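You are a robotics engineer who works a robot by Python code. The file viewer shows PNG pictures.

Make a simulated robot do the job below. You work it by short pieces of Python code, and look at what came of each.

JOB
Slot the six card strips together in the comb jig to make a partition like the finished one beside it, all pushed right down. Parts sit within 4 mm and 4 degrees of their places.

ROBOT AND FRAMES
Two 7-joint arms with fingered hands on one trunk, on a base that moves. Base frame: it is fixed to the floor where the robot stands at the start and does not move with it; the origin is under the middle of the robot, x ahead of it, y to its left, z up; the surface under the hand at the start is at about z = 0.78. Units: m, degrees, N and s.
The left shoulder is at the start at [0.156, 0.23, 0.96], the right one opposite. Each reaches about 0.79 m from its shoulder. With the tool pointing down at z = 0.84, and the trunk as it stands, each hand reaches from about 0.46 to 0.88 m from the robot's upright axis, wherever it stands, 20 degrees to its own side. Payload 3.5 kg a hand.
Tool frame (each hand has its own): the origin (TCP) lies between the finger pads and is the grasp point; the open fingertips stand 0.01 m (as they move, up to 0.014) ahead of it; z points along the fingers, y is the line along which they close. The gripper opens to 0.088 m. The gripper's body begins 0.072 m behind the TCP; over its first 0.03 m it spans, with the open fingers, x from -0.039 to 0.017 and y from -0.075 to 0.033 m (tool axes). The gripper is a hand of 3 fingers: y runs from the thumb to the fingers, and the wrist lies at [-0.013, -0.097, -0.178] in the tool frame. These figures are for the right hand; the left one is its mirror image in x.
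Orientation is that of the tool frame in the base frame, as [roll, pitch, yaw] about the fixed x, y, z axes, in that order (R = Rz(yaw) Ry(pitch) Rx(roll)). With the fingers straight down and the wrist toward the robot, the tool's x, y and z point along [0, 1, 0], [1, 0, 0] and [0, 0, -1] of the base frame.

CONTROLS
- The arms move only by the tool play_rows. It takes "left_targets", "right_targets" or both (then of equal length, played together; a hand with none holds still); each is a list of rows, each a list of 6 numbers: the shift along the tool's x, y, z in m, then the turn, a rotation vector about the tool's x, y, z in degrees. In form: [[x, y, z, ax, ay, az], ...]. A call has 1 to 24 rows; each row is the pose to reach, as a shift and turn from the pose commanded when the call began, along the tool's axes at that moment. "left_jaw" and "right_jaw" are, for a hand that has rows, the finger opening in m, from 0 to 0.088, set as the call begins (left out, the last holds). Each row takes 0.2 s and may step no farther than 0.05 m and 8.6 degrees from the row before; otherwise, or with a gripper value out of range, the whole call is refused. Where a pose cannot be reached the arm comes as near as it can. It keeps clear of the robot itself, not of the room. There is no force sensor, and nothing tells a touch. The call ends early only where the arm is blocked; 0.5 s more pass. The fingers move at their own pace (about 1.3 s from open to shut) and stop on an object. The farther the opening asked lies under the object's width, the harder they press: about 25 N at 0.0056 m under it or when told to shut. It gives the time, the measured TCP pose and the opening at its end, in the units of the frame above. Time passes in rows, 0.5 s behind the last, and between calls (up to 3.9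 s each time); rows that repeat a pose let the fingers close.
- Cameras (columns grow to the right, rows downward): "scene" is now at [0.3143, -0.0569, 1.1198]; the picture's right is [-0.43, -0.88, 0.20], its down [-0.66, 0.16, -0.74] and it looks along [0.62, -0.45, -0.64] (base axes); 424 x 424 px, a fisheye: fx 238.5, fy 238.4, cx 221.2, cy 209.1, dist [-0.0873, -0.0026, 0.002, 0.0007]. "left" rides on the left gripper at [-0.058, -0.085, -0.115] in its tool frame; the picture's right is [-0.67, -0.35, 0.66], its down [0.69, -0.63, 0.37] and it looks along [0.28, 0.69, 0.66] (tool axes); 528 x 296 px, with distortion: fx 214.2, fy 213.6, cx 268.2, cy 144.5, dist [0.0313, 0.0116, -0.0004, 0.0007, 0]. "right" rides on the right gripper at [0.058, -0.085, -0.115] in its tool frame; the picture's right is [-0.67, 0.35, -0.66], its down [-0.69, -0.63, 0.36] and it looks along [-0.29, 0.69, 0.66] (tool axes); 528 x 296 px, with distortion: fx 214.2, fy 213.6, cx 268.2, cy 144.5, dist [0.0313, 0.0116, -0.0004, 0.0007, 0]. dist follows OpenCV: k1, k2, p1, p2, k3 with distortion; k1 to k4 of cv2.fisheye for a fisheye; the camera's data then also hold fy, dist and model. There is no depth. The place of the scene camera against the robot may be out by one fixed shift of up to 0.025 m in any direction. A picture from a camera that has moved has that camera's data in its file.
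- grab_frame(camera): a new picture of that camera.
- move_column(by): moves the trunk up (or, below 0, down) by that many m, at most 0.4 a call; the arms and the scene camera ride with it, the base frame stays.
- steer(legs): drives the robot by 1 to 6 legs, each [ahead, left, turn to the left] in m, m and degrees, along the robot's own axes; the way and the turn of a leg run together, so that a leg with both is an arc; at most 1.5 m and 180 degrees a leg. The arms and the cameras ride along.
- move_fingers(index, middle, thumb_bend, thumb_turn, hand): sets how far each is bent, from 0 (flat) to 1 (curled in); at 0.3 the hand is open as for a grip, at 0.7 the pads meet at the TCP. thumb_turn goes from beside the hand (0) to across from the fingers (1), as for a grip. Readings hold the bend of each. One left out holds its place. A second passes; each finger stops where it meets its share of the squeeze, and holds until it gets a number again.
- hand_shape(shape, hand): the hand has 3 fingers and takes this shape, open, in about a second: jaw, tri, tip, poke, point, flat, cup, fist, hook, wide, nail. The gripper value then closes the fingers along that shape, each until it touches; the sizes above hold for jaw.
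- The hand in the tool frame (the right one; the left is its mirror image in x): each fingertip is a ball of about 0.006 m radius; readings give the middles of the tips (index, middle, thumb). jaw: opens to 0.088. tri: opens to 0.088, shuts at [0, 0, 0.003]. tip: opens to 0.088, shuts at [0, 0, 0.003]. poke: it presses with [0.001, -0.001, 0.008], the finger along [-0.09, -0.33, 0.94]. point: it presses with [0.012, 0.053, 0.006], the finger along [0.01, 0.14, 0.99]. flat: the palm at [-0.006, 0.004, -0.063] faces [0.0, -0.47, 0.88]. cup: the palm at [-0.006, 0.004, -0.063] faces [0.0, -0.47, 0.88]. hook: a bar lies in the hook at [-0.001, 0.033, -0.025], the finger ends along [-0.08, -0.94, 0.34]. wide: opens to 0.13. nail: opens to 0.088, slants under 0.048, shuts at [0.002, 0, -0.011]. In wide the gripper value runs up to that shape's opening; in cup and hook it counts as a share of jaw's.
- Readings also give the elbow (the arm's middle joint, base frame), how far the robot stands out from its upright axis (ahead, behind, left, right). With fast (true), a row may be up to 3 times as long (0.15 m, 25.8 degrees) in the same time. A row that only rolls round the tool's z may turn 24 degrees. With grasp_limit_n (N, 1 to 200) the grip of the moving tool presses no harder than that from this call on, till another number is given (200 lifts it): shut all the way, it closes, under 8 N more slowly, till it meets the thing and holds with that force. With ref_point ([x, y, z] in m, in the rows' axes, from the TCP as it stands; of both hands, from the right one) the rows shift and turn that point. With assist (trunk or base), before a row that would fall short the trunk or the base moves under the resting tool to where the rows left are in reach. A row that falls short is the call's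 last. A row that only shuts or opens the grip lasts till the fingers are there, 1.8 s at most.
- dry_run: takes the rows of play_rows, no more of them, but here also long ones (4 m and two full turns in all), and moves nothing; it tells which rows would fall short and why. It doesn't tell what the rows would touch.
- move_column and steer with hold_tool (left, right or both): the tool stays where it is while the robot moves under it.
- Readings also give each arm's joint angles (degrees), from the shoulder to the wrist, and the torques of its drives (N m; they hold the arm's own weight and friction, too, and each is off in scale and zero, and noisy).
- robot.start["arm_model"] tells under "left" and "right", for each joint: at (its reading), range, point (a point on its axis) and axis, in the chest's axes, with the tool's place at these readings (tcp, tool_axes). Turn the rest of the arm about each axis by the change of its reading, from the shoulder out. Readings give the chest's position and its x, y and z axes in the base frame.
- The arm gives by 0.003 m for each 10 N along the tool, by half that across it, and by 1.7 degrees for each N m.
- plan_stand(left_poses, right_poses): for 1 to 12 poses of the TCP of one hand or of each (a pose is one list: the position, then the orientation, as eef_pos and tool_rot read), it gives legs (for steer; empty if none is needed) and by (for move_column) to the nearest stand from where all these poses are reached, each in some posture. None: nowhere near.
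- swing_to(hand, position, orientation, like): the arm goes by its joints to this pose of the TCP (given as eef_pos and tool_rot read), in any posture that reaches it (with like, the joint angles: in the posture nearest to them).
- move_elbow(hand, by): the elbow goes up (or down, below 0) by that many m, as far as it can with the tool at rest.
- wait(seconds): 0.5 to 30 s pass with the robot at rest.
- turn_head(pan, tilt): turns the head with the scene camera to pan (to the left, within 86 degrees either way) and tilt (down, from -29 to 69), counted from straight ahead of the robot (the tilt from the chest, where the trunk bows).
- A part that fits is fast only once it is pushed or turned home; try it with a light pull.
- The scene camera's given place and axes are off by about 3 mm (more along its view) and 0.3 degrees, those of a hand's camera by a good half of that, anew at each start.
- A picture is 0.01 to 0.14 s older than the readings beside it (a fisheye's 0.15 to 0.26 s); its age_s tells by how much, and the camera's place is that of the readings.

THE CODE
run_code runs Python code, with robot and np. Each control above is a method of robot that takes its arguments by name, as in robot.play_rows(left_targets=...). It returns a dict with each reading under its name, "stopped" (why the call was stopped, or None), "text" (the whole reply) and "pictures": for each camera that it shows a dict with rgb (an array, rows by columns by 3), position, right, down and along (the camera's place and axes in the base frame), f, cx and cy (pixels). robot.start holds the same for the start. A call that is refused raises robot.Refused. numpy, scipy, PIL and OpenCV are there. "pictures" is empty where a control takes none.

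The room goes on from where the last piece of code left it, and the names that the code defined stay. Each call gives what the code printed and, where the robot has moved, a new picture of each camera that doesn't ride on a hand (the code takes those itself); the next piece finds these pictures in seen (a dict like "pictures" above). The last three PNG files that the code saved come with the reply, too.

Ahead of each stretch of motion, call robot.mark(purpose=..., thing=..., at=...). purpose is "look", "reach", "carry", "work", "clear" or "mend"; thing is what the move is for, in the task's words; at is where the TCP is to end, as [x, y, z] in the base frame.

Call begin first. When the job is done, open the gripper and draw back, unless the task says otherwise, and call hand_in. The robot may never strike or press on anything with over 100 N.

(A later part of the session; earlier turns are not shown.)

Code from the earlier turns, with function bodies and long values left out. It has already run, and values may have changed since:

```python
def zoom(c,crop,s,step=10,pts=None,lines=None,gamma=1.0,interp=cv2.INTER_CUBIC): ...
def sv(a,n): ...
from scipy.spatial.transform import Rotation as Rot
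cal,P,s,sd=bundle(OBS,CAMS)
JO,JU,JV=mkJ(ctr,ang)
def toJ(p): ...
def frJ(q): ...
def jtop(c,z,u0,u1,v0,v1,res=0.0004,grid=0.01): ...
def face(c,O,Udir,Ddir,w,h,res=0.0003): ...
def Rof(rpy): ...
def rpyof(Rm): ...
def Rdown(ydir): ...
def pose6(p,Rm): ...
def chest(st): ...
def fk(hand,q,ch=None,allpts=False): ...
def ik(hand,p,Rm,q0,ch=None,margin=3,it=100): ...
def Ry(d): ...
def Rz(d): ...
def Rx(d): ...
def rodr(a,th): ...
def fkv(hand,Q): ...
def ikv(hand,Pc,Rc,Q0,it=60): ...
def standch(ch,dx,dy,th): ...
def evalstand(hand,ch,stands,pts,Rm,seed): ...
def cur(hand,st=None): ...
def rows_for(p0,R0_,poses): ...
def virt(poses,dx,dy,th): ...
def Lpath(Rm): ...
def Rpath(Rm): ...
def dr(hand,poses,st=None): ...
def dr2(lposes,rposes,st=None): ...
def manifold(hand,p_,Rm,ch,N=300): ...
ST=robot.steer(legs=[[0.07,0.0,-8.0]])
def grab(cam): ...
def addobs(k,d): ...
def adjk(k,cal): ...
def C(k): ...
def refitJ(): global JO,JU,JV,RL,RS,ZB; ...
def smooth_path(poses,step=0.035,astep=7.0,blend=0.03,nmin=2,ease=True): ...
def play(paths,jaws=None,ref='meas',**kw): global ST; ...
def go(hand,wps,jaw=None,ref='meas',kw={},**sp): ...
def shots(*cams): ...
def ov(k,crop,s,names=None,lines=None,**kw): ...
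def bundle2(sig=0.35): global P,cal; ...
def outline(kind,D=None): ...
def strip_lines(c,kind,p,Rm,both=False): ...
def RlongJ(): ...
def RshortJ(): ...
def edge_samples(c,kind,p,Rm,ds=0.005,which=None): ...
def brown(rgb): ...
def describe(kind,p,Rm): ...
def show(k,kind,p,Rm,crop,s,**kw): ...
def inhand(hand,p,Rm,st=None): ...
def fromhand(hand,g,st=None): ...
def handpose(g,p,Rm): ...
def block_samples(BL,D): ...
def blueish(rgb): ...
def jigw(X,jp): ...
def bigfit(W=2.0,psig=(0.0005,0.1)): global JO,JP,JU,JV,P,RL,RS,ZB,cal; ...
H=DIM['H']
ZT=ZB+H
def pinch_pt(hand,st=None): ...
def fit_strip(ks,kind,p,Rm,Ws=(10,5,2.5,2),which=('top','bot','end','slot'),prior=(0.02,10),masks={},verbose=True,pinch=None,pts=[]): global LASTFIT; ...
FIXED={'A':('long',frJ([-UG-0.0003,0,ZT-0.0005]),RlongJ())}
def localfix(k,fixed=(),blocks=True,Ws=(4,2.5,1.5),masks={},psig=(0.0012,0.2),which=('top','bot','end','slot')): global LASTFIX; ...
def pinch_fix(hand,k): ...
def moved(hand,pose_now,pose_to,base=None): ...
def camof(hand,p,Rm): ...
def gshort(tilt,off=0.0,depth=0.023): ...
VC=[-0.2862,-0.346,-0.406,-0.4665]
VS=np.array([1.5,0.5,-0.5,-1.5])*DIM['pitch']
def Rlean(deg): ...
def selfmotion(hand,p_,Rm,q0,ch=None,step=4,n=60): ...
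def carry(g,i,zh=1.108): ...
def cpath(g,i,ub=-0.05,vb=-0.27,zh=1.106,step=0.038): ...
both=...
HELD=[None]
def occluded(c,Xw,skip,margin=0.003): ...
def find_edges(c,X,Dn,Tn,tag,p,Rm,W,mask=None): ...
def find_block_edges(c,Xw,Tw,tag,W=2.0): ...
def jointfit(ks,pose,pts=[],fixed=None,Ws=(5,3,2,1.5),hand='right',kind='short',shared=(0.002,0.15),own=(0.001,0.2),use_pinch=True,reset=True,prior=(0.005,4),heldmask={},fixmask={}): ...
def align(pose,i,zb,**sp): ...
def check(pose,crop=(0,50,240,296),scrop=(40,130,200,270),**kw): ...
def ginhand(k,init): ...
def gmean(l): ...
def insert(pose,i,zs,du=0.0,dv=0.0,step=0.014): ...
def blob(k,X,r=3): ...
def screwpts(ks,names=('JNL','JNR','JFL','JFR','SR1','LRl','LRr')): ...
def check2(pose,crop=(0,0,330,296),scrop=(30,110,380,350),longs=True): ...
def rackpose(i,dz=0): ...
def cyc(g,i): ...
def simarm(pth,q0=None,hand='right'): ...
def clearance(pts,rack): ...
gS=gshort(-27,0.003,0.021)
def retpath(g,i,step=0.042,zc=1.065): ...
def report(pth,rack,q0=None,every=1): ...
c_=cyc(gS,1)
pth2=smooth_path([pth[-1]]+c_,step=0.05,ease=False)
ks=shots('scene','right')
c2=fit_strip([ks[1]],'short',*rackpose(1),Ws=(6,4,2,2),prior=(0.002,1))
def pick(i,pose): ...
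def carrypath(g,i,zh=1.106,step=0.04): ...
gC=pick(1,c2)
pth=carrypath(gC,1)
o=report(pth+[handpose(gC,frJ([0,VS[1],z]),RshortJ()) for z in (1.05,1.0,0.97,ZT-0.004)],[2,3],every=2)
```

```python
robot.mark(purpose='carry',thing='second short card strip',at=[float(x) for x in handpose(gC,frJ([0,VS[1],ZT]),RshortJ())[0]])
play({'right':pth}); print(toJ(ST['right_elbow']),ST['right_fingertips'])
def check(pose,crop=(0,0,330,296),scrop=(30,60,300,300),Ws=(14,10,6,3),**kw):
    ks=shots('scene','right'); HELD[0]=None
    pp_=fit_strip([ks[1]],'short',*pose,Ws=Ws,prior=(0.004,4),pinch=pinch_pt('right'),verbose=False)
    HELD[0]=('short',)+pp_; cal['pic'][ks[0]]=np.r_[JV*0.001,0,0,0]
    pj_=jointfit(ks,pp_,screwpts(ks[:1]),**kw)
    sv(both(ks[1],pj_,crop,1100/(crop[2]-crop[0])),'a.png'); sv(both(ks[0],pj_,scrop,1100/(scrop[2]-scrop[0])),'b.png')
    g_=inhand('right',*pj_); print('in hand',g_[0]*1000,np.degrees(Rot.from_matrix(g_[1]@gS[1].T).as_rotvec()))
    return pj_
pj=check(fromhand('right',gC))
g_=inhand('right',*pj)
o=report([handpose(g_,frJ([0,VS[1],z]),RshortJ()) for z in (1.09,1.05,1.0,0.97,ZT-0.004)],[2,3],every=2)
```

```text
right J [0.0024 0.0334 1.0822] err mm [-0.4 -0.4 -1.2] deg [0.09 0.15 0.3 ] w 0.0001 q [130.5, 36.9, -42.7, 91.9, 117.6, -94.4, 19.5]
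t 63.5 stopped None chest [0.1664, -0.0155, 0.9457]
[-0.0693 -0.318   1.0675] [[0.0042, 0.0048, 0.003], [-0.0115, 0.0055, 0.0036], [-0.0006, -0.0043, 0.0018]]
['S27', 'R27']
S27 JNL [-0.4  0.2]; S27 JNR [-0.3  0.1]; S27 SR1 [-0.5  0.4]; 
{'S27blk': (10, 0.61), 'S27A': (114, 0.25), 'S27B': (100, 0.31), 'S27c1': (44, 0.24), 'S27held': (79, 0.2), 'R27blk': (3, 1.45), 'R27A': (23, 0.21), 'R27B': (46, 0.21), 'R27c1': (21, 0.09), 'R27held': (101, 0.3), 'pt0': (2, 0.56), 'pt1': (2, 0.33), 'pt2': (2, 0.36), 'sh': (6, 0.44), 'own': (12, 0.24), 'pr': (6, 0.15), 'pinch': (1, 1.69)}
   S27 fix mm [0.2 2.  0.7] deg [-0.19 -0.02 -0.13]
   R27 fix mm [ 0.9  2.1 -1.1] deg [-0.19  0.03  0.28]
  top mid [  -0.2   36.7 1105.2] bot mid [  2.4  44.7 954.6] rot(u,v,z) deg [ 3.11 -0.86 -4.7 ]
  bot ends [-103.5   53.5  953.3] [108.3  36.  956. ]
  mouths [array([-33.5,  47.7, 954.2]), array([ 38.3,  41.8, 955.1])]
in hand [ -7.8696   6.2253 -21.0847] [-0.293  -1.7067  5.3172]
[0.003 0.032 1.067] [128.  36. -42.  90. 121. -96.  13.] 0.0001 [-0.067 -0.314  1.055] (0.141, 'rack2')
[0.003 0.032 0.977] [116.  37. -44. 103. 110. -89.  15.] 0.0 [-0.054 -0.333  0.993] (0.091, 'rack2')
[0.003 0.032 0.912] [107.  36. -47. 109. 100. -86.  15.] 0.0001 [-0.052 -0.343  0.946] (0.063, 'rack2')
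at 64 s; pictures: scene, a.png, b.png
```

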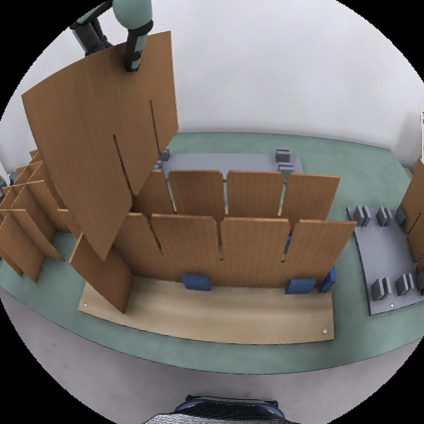

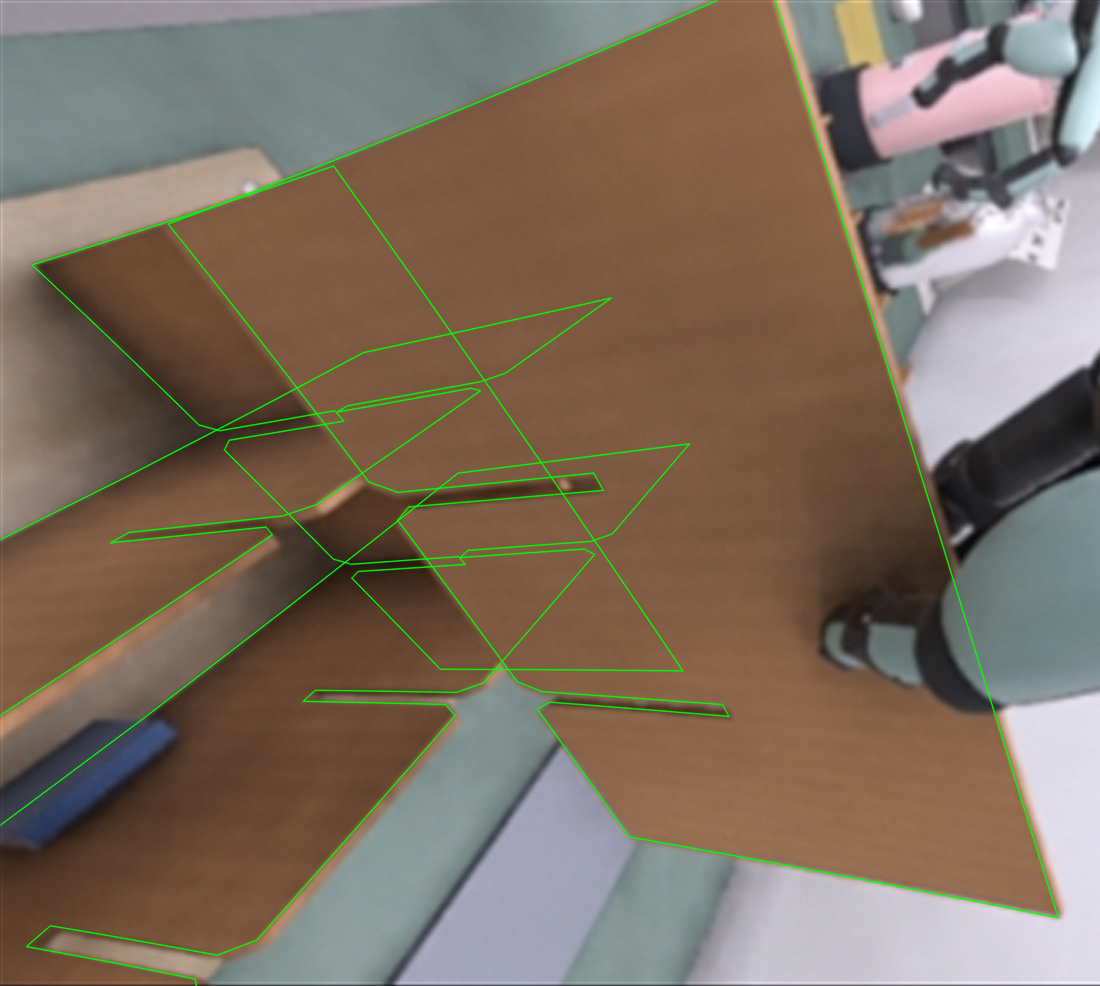

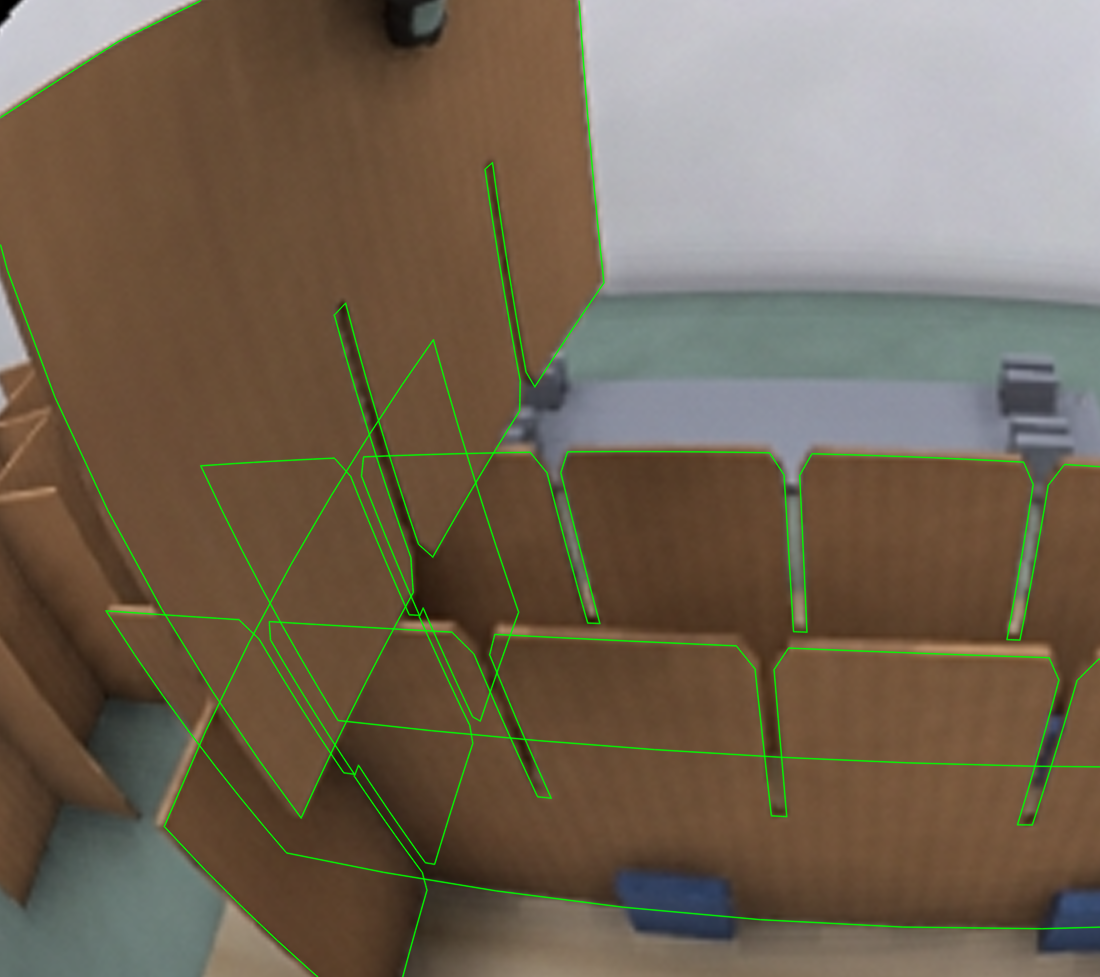

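```python
ex=align(pj,1,ZT+0.003,step=0.006,astep=1.8)
pj=check(ex)
```

```text
right J [0.0004 0.0321 1.0708] err mm [-2.2  0.5  1. ] deg [ 0.05 -0.13 -0.21] w 0.0001 q [129.4, 36.1, -42.5, 90.4, 121.6, -96.2, 14.5]
t 64.6 stopped None chest [0.1665, -0.0154, 0.9457]
[[0.0042, 0.0048, 0.003], [-0.0115, 0.0055, 0.0036], [-0.0006, -0.0043, 0.0018]] [12.23, 4.39, 5.01, -0.98, -0.13, 0.3, -0.03]
['S28', 'R28']
S28 JNL [-0.4  0.2]; S28 JNR [-0.4  0.1]; S28 SR1 [-0.5  0.5]; 
{'S28blk': (11, 0.54), 'S28A': (115, 0.23), 'S28B': (94, 0.37), 'S28c1': (48, 0.22), 'S28held': (76, 0.46), 'R28blk': (5, 1.19), 'R28A': (25, 0.19), 'R28B': (48, 0.33), 'R28c1': (8, 1.63), 'R28held': (97, 0.19), 'pt0': (2, 0.17), 'pt1': (2, 0.39), 'pt2': (2, 0.43), 'sh': (6, 0.55), 'own': (12, 0.51), 'pr': (6, 0.05), 'pinch': (1, 0.39)}
   S28 fix mm [0.7 2.5 0.5] deg [-0.3   0.07 -0.12]
   R28 fix mm [0.2 1.1 2.1] deg [ 0.24  0.06 -0.2 ]
  top mid [  -0.9   34.  1096.1] bot mid [ -0.5  35.7 945.3] rot(u,v,z) deg [ 0.62 -0.15 -0.56]
  bot ends [-106.7   36.7  945.1] [105.7  34.6 945.6]
  mouths [array([-36.5,  36. , 945.3]), array([ 35.5,  35.3, 945.4])]
in hand [-10.0417   3.8943 -23.018 ] [-0.6491 -1.8013  5.8845]
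at 65 s; pictures: scene, a.png, b.png
```

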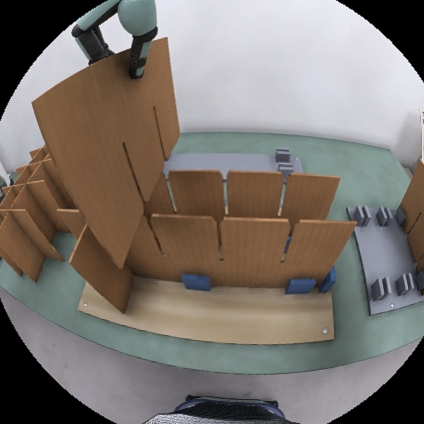

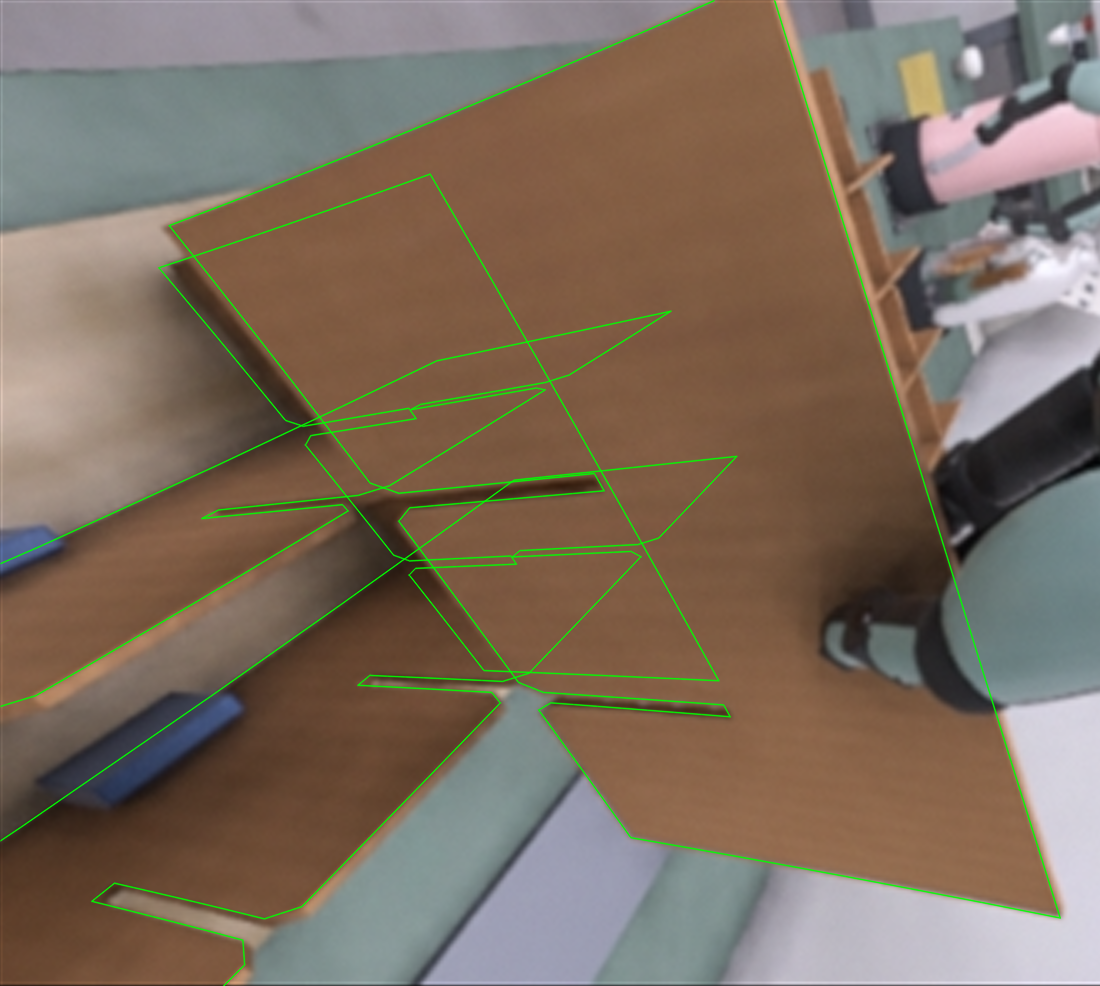

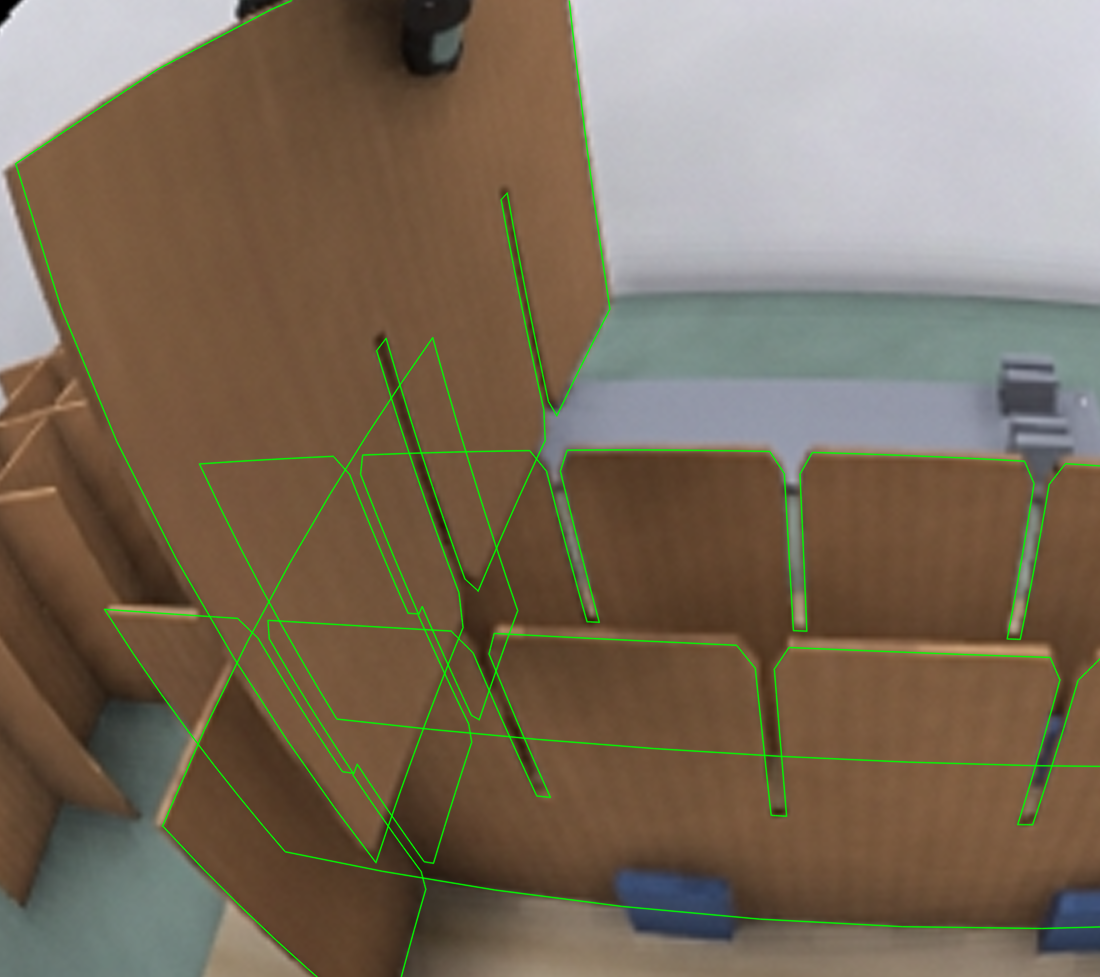

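```python
def slide(dz,du=0,dv=0,step=0.016):
    p_,R_=cur('right'); pth=smooth_path([(p_,R_),(p_+JU*du+JV*dv+[0,0,dz],R_)],step=step); d=dr('right',pth)
    if d!='OK': print(d); return
    play({'right':pth}); print(ST['right_fingertips'],ST['right_joint torques'],'elbow',toJ(ST['right_elbow']))
slide(0.873-0.9453,du=0.0003,dv=0.0006)
pj=check2((frJ([0,VS[1],0.873+H]),RshortJ()))
```

```text
right J [0.0028 0.0335 0.9999] err mm [2.1 0.8 1.4] deg [-0. -0. -0.] w 0.0001 q [120.1, 37.0, -44.5, 101.3, 112.4, -90.5, 16.2]
t 66.3 stopped None chest [0.1664, -0.0155, 0.9457]
[[0.0042, 0.0048, 0.003], [-0.0101, 0.0051, 0.0029], [-0.0008, -0.0037, 0.0018]] [12.55, 4.36, 5.62, -1.16, -0.14, 0.2, -0.04] elbow [-0.0578 -0.3317  1.0137]
['S29', 'R29']
S29 JNL [-0.8  0.2]; S29 JNR [-0.7  0.3]; S29 SR1 [-0.6  0.6]; 
{'S29blk': (13, 0.27), 'S29held': (57, 0.23), 'R29blk': (3, 0.86), 'R29held': (92, 0.31), 'pt0': (2, 0.81), 'pt1': (2, 0.13), 'pt2': (2, 0.5), 'sh': (6, 0.2), 'own': (12, 0.14), 'pr': (6, 0.02), 'pinch': (1, 0.19)}
   S29 fix mm [0.  1.  0.2] deg [-0.1  -0.02 -0.01]
   R29 fix mm [0.3 0.2 0. ] deg [-0.05  0.03  0.15]
  top mid [  -0.    34.7 1021.6] bot mid [  0.3  35.  870.9] rot(u,v,z) deg [ 0.09 -0.12  0.25]
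  bot ends [-105.9   34.5  870.6] [106.6  35.4 871.1]
  mouths [array([-35.7,  34.8, 870.8]), array([ 36.3,  35.1, 870.9])]
A  top mid [-35.5  -1.3 937.5] bot mid [-36.4  -0.9 786.7] rot(u,v,z) deg [0.12 0.32 0.24]
  bot ends [ -35.7 -179.2  786.3] [-37.1 177.3 787.1]
B  top mid [ 36.3  -0.  935.5] bot mid [ 36.6  -0.1 784.7] rot(u,v,z) deg [-0.03 -0.11 -0.02]
  bot ends [  36.6 -178.3  784.8] [ 36.7 178.1 784.6]
at 66 s; pictures: scene, a.png, b.png
```

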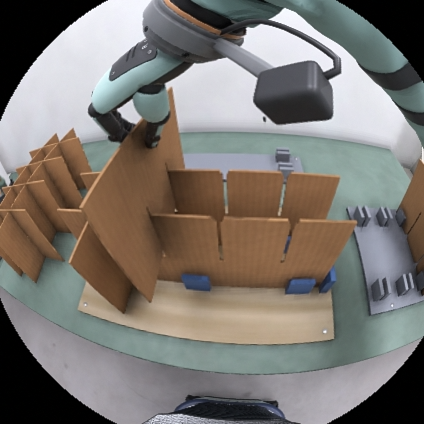

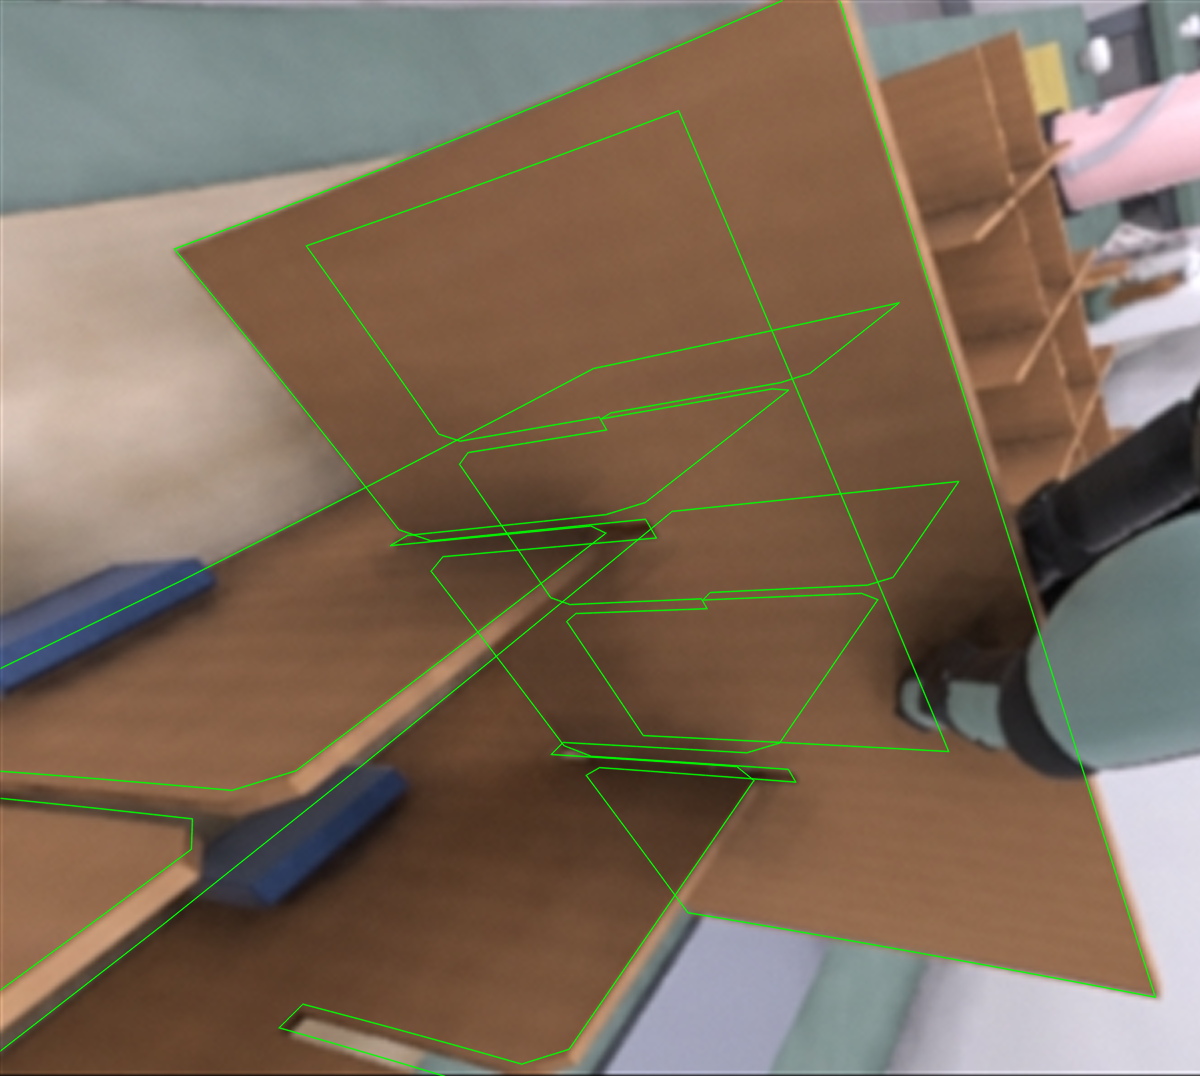

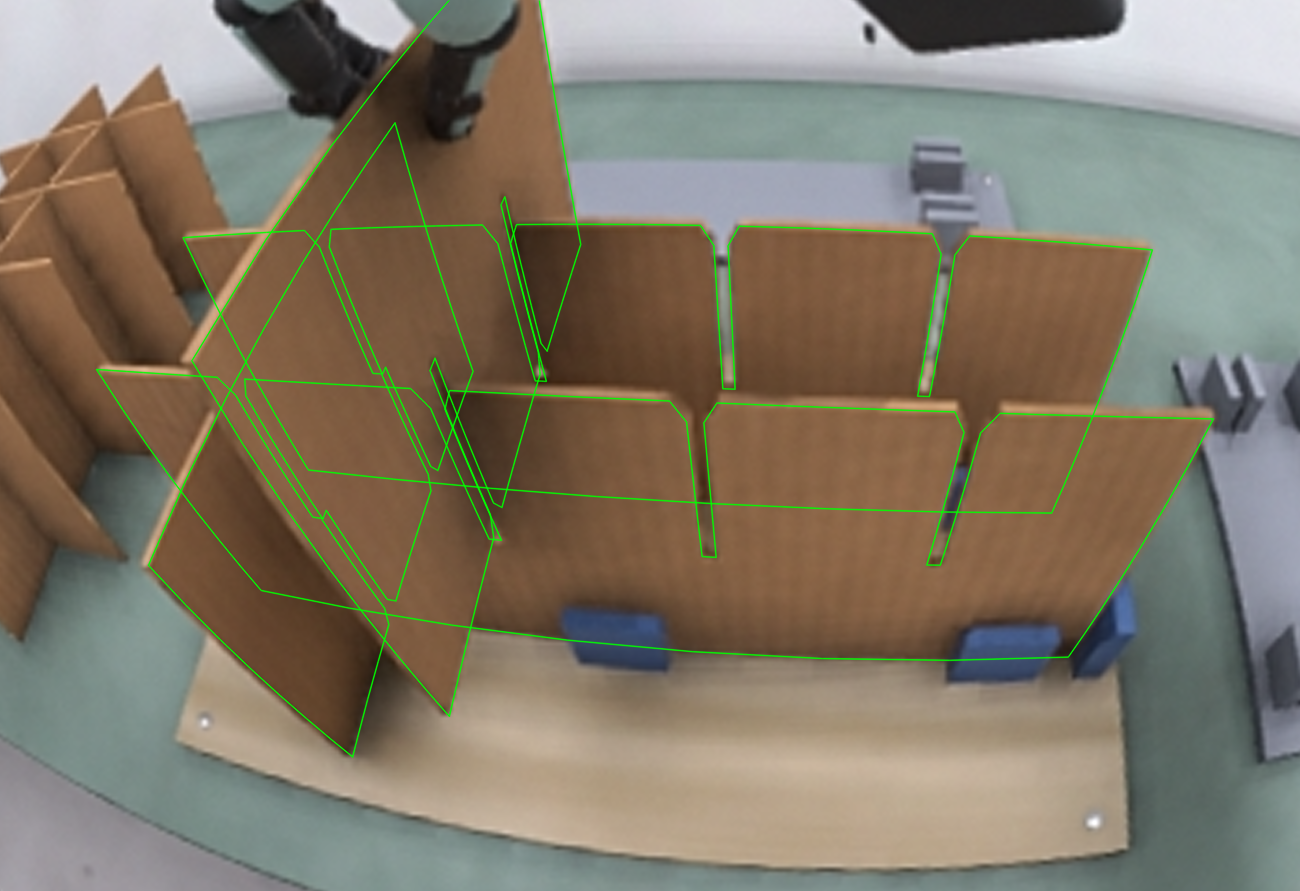

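```python
robot.mark(purpose='work',thing='second short card strip',at=[float(x) for x in cur('right')[0]+[0,0,-0.085]])
slide(-0.0868,du=-0.0002,dv=0.0005,step=0.014)
pj=check2((frJ([0,VS[1]-0.001,ZT-0.001]),RshortJ()))
FIXED['c2']=('short',frJ([0,VS[1]-0.001,ZT-0.001]),RshortJ())
pth=retpath(gS,2); c_=cyc(gS,2); pth2=smooth_path([pth[-1]]+c_,step=0.05,ease=False)
o=report(pth,[2,3]); print(); o=report(pth2,[3],o[-1][0],3)
print(len(pth),dr('right',pth+c_))
```

```text
right J [0.0024 0.0336 0.9153] err mm [-0.2 -0.4  2.2] deg [0.09 0.01 0.04] w 0.0001 q [108.6, 36.3, -47.1, 110.4, 100.1, -85.7, 17.0]
t 68.3 stopped None chest [0.1661, -0.0153, 0.9456]
[[0.0042, 0.0048, 0.003], [-0.0101, 0.0051, 0.0029], [-0.0008, -0.0037, 0.0018]] [10.12, 3.24, 3.74, -0.24, 0.31, -0.08, -0.01] elbow [-0.0528 -0.3448  0.9524]
['S30', 'R30']
S30 JNL [-0.9  0.2]; S30 JNR [-0.8  0.6]; S30 SR1 [-0.4  0.6]; 
{'S30blk': (9, 0.21), 'S30held': (37, 0.24), 'R30blk': (5, 0.49), 'R30held': (66, 0.44), 'pt0': (2, 0.99), 'pt1': (2, 0.39), 'pt2': (2, 0.33), 'sh': (6, 0.16), 'own': (12, 0.17), 'pr': (6, 0.22), 'pinch': (1, 0.6)}
   S30 fix mm [ 0.1 -0.  -0.3] deg [-0.01 -0.04  0.06]
   R30 fix mm [ 0.6 -1.2 -0. ] deg [-0.07  0.08 -0.01]
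  top mid [ -0.5  33.9 937.3] bot mid [ -1.   33.  786.5] rot(u,v,z) deg [-0.33  0.2  -0.39]
  bot ends [-107.3   33.7  786.9] [105.2  32.3 786.2]
  mouths [array([-37. ,  33.3, 786.7]), array([ 35. ,  32.8, 786.4])]
A  top mid [-36.2  -0.6 938.2] bot mid [-36.4  -0.7 787.4] rot(u,v,z) deg [-0.05  0.09 -0.06]
  bot ends [ -36.6 -178.9  787.6] [-36.2 177.5 787.2]
B  top mid [ 35.9  -0.7 935.2] bot mid [ 35.9  -0.8 784.5] rot(u,v,z) deg [-0.03 -0.01 -0.01]
  bot ends [  35.9 -179.   784.6] [ 35.9 177.4 784.4]
[0.002 0.034 0.937] [111.  37. -46. 107. 104. -87.  16.] 0.0001 [-0.053 -0.338  0.966] (0.072, 'rack2')
[0.    0.034 0.977] [116.  37. -45. 104. 109. -89.  16.] 0.0002 [-0.055 -0.333  0.994] (0.092, 'rack2')
[-0.001  0.031  1.015] [121.  37. -43.  99. 115. -92.  15.] 0.0002 [-0.059 -0.328  1.021] (0.111, 'rack2')
[-0.001  0.011  1.042] [123.  41. -42.  99. 119. -94.  16.] 0.0001 [-0.065 -0.342  1.037] (0.114, 'rack2')
[-0.    -0.025  1.056] [123.  46. -40. 101. 123. -96.  17.] 0.0001 [-0.074 -0.371  1.043] (0.106, 'rack2')
[ 0.002 -0.064  1.064] [122.  52. -38. 104. 126. -97.  16.] 0.0001 [-0.084 -0.402  1.041] (0.098, 'rack2')
[ 0.004 -0.104  1.065] [118.  58. -35. 105. 131. -98.  12.] 0.0002 [-0.097 -0.432  1.034] (0.095, 'rack2')
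[ 0.008 -0.144  1.065] [ 115.   64.  -31.  106.  135. -100.    9.] 0.0002 [-0.112 -0.461  1.025] (0.091, 'rack3')
[ 0.011 -0.184  1.065] [ 111.   69.  -28.  105.  140. -101.    4.] 0.0002 [-0.13  -0.487  1.018] (0.093, 'rack3')
[ 0.014 -0.223  1.063] [ 106.   74.  -24.  104.  145. -103.   -1.] 0.0002 [-0.149 -0.509  1.01 ] (0.105, 'rack3')
[ 0.016 -0.26   1.053] [ 100.   79.  -20.  104.  148. -103.   -7.] 0.0002 [-0.171 -0.53   0.999] (0.12, 'rack3')
[ 0.018 -0.295  1.034] [  90.   83.  -14.  104.  151. -102.  -13.] 0.0 [-0.196 -0.549  0.986] (0.131, 'rack3')
[ 0.019 -0.33   1.014] [  79.   87.   -8.  103.  153. -101.  -21.] 0.0 [-0.221 -0.564  0.975] (0.14, 'rack3')
[ 0.021 -0.365  0.994] [  67.   90.    0.  101.  155. -102.  -28.] 0.0002 [-0.243 -0.575  0.965] (0.145, 'rack3')
[ 0.022 -0.393  0.979] [  58.   90.    7.   98.  156. -103.  -32.] 0.0001 [-0.256 -0.581  0.955] (0.147, 'rack3')
[ 0.022 -0.405  0.972] [  55.   89.   10.   97.  157. -104.  -34.] 0.0 [-0.261 -0.583  0.95 ] (0.147, 'rack3')

[ 0.022 -0.405  0.929] [  46.   84.   16.  101.  151. -102.  -36.] 0.0 [-0.267 -0.585  0.916] (0.121, 'rack3')
[ 0.015 -0.332  1.025] [  81.   88.   -8.  102.  155. -101.  -21.] 0.0 [-0.225 -0.565  0.982] (0.149, 'rack3')
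[ 0.007 -0.209  1.09 ] [ 112.   73.  -27.  102.  146. -103.    2.] 0.0 [-0.144 -0.498  1.027] (0.111, 'rack3')
[ 0.004 -0.061  1.086] [124.  52. -38. 100. 128. -96.  14.] 0.0 [-0.087 -0.398  1.053] (0.133, 'rack3')
[ 0.003 -0.035  0.963] [109.  50. -41. 116. 109. -86.  18.] 0.0 [-0.072 -0.405  0.976] (0.072, 'rack3')
[ 0.003 -0.035  0.914] [102.  49. -42. 120. 101. -83.  17.] 0.0 [-0.073 -0.412  0.941] (0.054, 'rack3')
16 OK
at 68 s; pictures: scene, a.png, b.png
```

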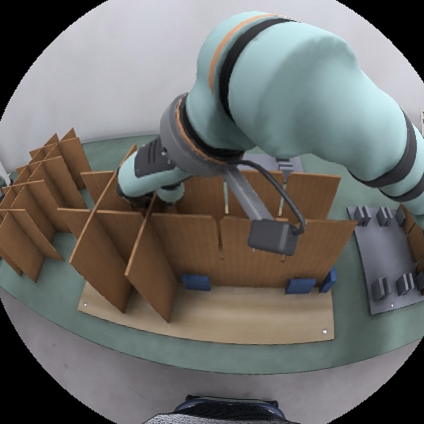

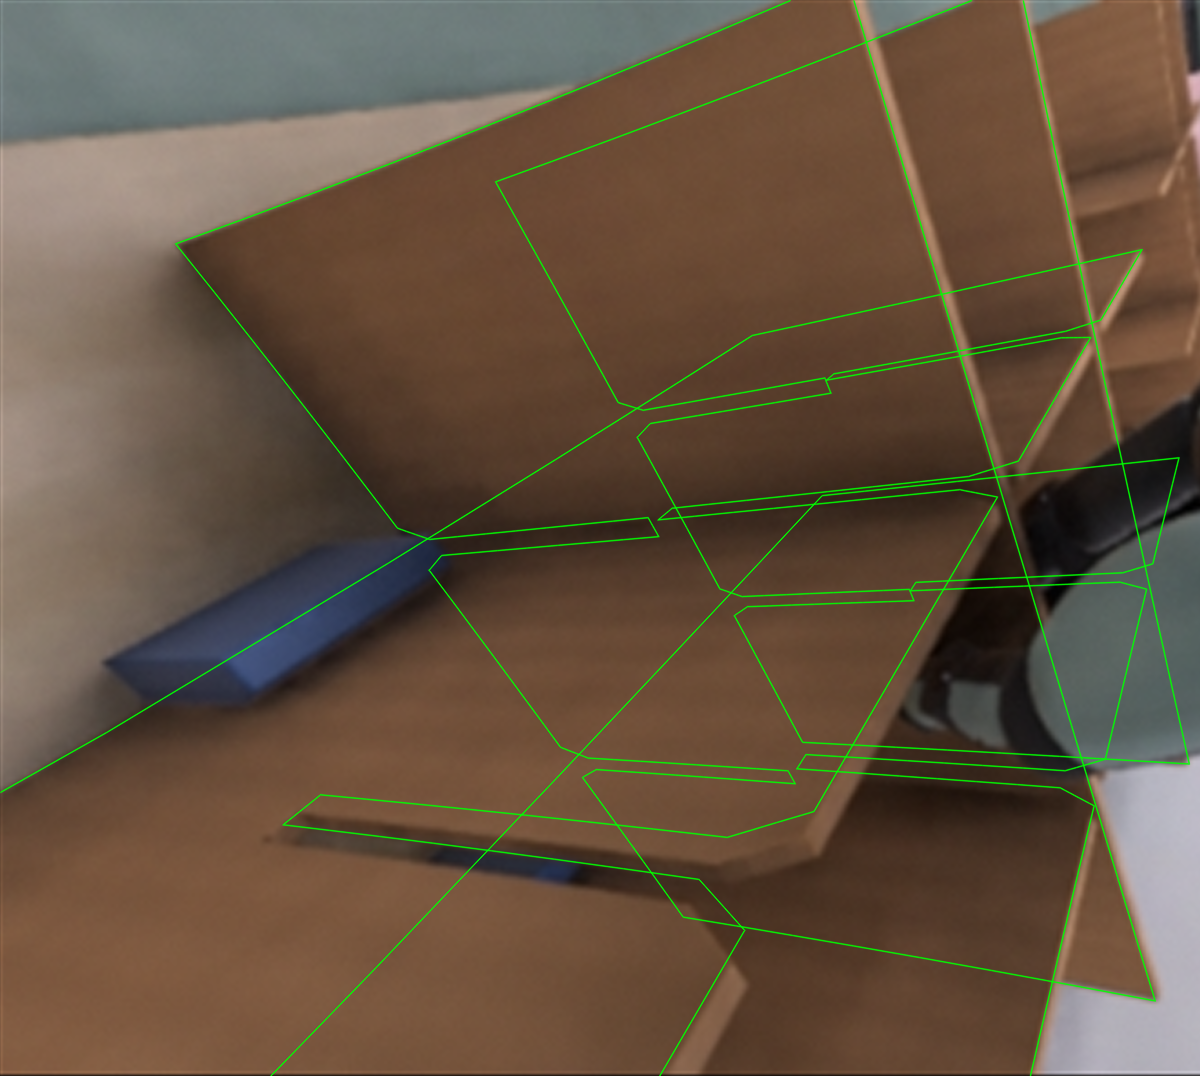

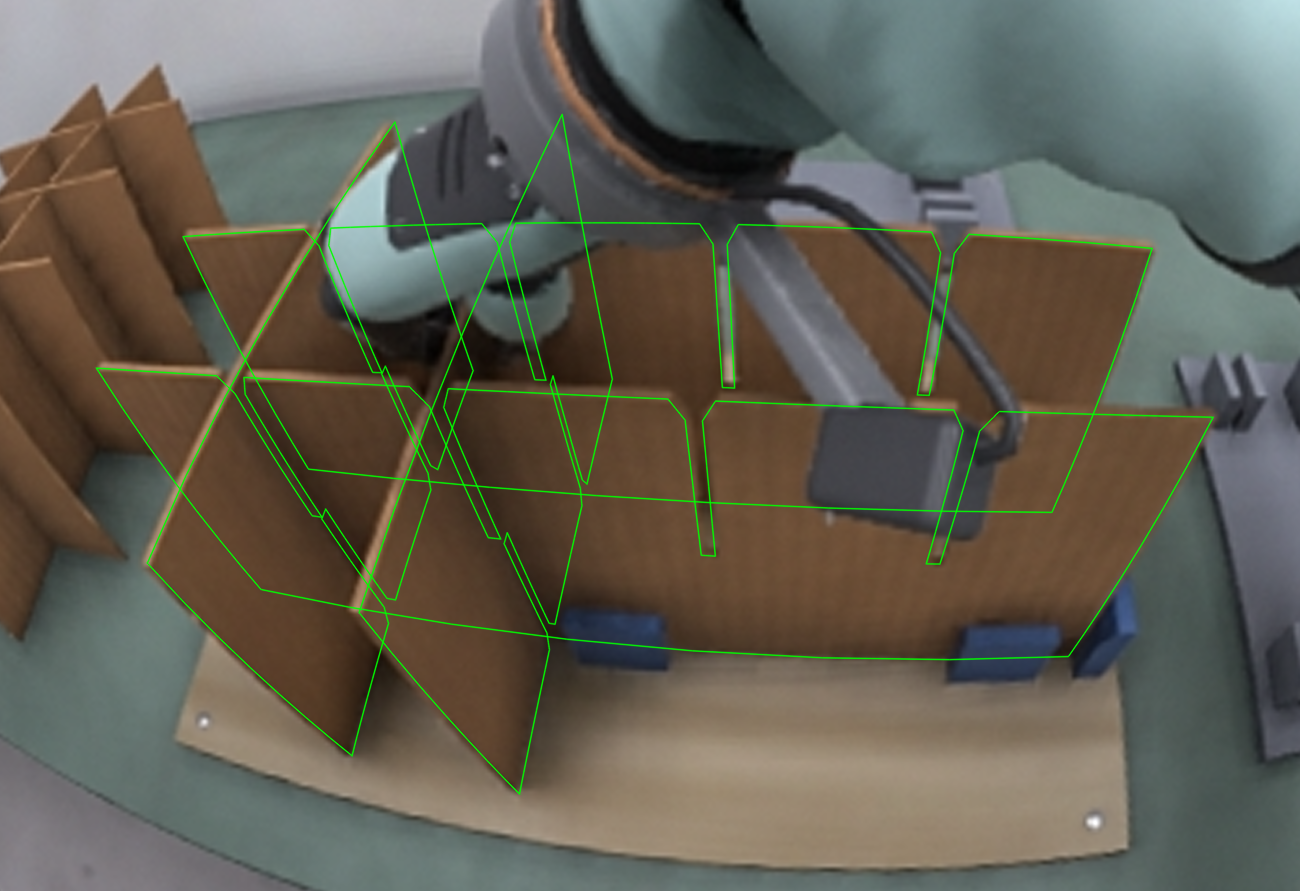

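```python
def next_strip(i,done,nxt):
    robot.mark(purpose='clear',thing=done,at=[float(x) for x in cur('right')[0]+[0,0,0.1]])
    play({'right':[cur('right')]},{'right':0.03})
    robot.mark(purpose='reach',thing=nxt,at=[float(x) for x in handpose(gS,*rackpose(i))[0]])
    pth=retpath(gS,i); d=dr('right',pth)
    if d!='OK': print(d); return None
    play({'right':pth}); print('elbow',toJ(ST['right_elbow']))
    ks=shots('scene','right'); HELD[0]=None
    c_=fit_strip([ks[1]],'short',*rackpose(i),Ws=(6,4,2,2),prior=(0.002,1)); describe('short',*c_)
    sv(show(ks[1],'short',*c_,(0,0,420,296),2.6),'a.png'); sv(zoom(C(ks[0]),(30,110,424,350),3.0,step=0),'b.png')
    return c_
c3=next_strip(2,'second short card strip','third short card strip')
```

```text
right J [0.0015 0.033  0.9129] err mm [-0.9 -0.5 -2.4] deg [-0.08 -0.11 -0.04] w 0.0307 q [108.5, 36.3, -47.2, 110.4, 100.0, -85.8, 17.0]
t 69.7 stopped None chest [0.1666, -0.0156, 0.9454]
right J [ 0.0228 -0.4042  0.974 ] err mm [0.3 1.2 2.1] deg [-0.5  -0.06  0.06] w 0.031 q [55.4, 88.6, 10.7, 98.3, 156.4, -105.5, -32.1]
t 74.1 stopped None chest [0.1658, -0.0182, 0.948]
elbow [-0.2618 -0.5859  0.9515]
['S31', 'R31']
R31 {'slot': (26, 0.17), 'end': (48, 0.01), 'top': (40, -0.01)} mad 0.08 | 
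  top mid [  19.5 -406.1  937.3] bot mid [  19.5 -410.7  786.6] rot(u,v,z) deg [-1.75  0.02 -0.17]
  bot ends [ -86.8 -410.4  786.6] [ 125.7 -411.   786.6]
at 74 s; pictures: scene, a.png, b.png
```

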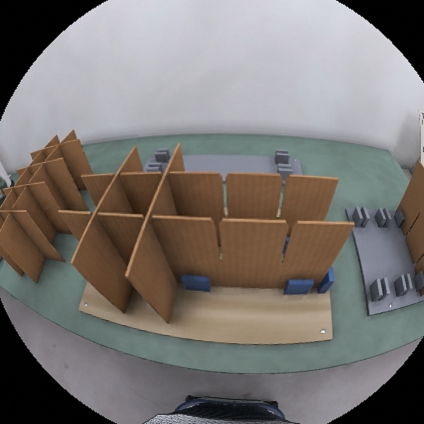

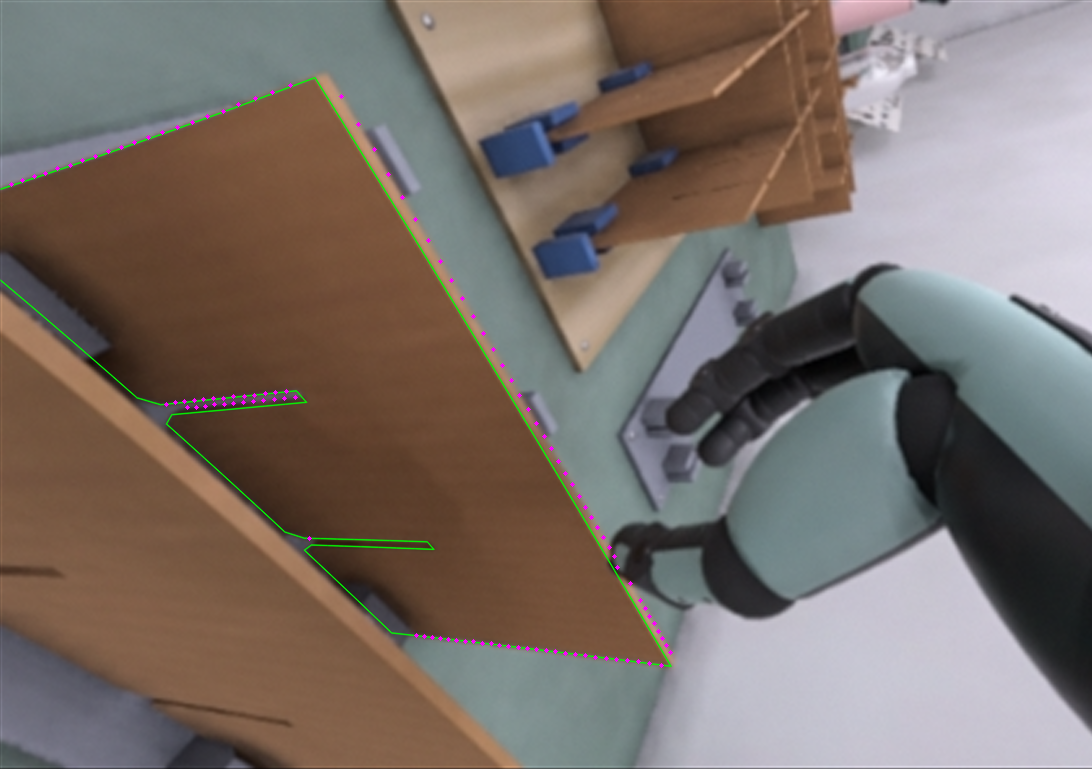

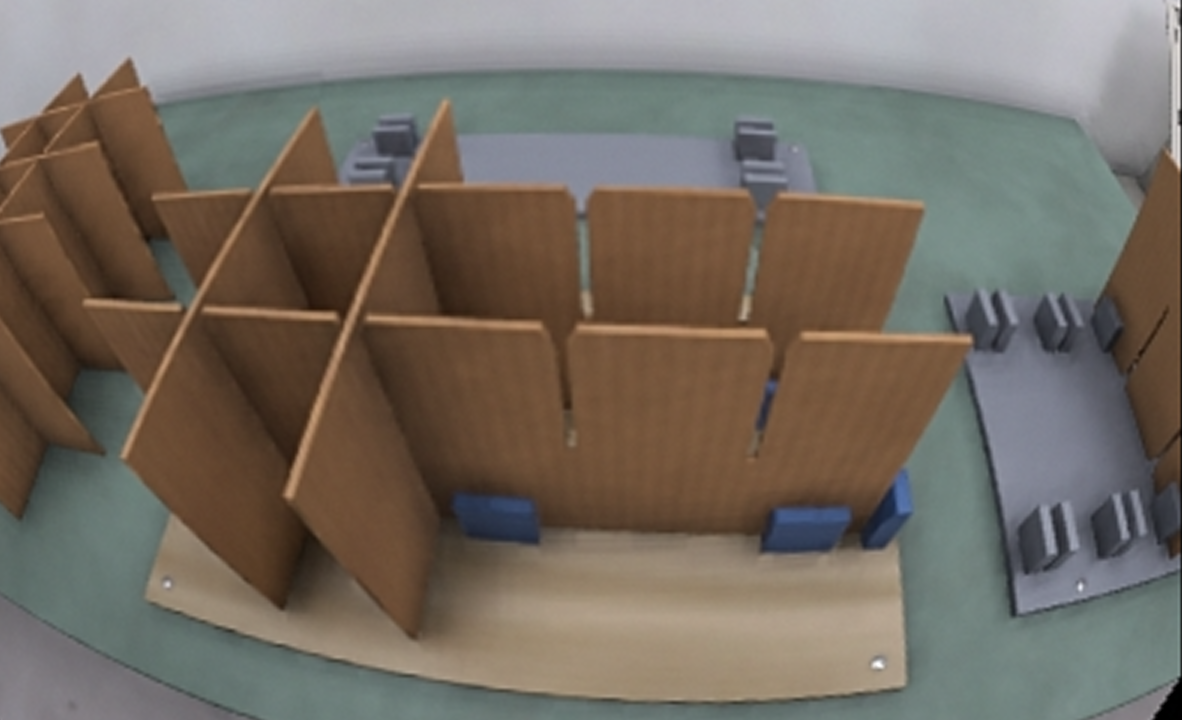

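```python
gC=pick(2,c3)
pth=carrypath(gC,2); d=dr('right',pth+[handpose(gC,frJ([0,VS[2],ZT-0.004]),RshortJ())]); print(len(pth),d)
o=simarm(pth); cl=min(clearance(x[2],[3])[0] for x in o); print('least clearance',cl)
if d=='OK' and cl>0.07 and ST['right_gripper_width']<0.003:
    robot.mark(purpose='carry',thing='third short card strip',at=[float(x) for x in handpose(gC,frJ([0,VS[2],ZT]),RshortJ())[0]])
    play({'right':pth}); print(toJ(ST['right_elbow']),ST['right_fingertips'])
    pj=check(fromhand('right',gC),scrop=(80,40,350,320))
    g_=inhand('right',*pj)
    o=report([handpose(g_,frJ([0,VS[2],z]),RshortJ()) for z in (1.09,1.05,1.0,0.97,ZT-0.004)],[3],every=2)
```

```text
right J [ 0.0227 -0.4075  0.9147] err mm [ 0.2 -1.4 -1.6] deg [0.47 0.23 0.15] w 0.031 q [42.8, 81.1, 18.8, 103.5, 149.4, -102.7, -35.3]
t 75.3 stopped None chest [0.1659, -0.0184, 0.948]
right J [ 0.0226 -0.4074  0.9151] err mm [-0.1  0.1  0.4] deg [0. 0. 0.] w 0.0001 q [42.9, 81.2, 18.7, 103.4, 149.5, -102.8, -35.2]
t 77.4 stopped None chest [0.1658, -0.0183, 0.948]
[[0.0048, 0.0043, 0.003], [-0.007, 0.0056, 0.0032], [0.0001, -0.0049, 0.0013]] [0.71, 0.7, 0.69, 1.0]
['R32']
R32 {'end': (20, 0.0), 'top': (28, 0.02)} mad 0.14 | pinch off -0.0 mm
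  top mid [  19.9 -406.3  938.1] bot mid [  17.4 -411.3  787.5] rot(u,v,z) deg [-1.91  0.95 -0.08]
  bot ends [ -88.9 -411.1  789.2] [ 123.6 -411.5  785.7]
13 OK
least clearance 0.102
right J [ 0.0033 -0.0355  1.0814] err mm [ 0.6  0.9 -1.6] deg [-0.19 -0.24 -0.34] w 0.0 q [126.2, 48.2, -39.6, 99.7, 124.1, -95.3, 17.4]
t 81.3 stopped None chest [0.1685, -0.0179, 0.9451]
[-0.0824 -0.3796  1.0557] [[0.0048, 0.0043, 0.003], [-0.01, 0.0034, 0.0026], [0.0014, -0.0046, 0.0013]]
['S33', 'R33']
S33 JNL [-0.2  0.2]; S33 JNR [-0.6  0.2]; S33 SR1 [-0.2  0.2]; 
{'S33blk': (13, 0.44), 'S33A': (97, 0.19), 'S33B': (104, 0.2), 'S33c1': (70, 0.24), 'S33c2': (38, 0.39), 'S33held': (72, 0.33), 'R33blk': (9, 0.73), 'R33A': (13, 0.18), 'R33B': (36, 0.28), 'R33c2': (23, 0.25), 'R33held': (96, 0.37), 'pt0': (2, 0.2), 'pt1': (2, 0.65), 'pt2': (2, 0.28), 'sh': (6, 0.39), 'own': (12, 0.31), 'pr': (6, 0.09), 'pinch': (1, 0.04)}
   S33 fix mm [0.2 1.9 0.1] deg [-0.16 -0.02 -0.02]
   R33 fix mm [-0.4  2.1 -0.8] deg [-0.02  0.02  0.21]
  top mid [  -0.6  -33.9 1103.3] bot mid [  2.5 -27.1 952.7] rot(u,v,z) deg [ 2.64 -1.02 -6.26]
  bot ends [-103.1  -15.5  951.1] [108.1 -38.7 954.3]
  mouths [array([-33.3, -23.2, 952.1]), array([ 38.2, -31.1, 953.2])]
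in hand [ -6.3633   4.4762 -20.8609] [ 0.7957 -1.7949  6.2288]
[ 0.004 -0.038  1.068] [123.  47. -39.  98. 129. -97.  10.] 0.0001 [-0.073 -0.378  1.044] (0.137, 'rack3')
[ 0.004 -0.038  0.978] [110.  48. -39. 111. 117. -90.  10.] 0.0 [-0.066 -0.398  0.981] (0.08, 'rack3')
[ 0.004 -0.038  0.913] [101.  47. -40. 117. 108. -86.  10.] 0.0001 [-0.068 -0.408  0.934] (0.057, 'rack3')
at 81 s; pictures: scene, a.png, b.png
```

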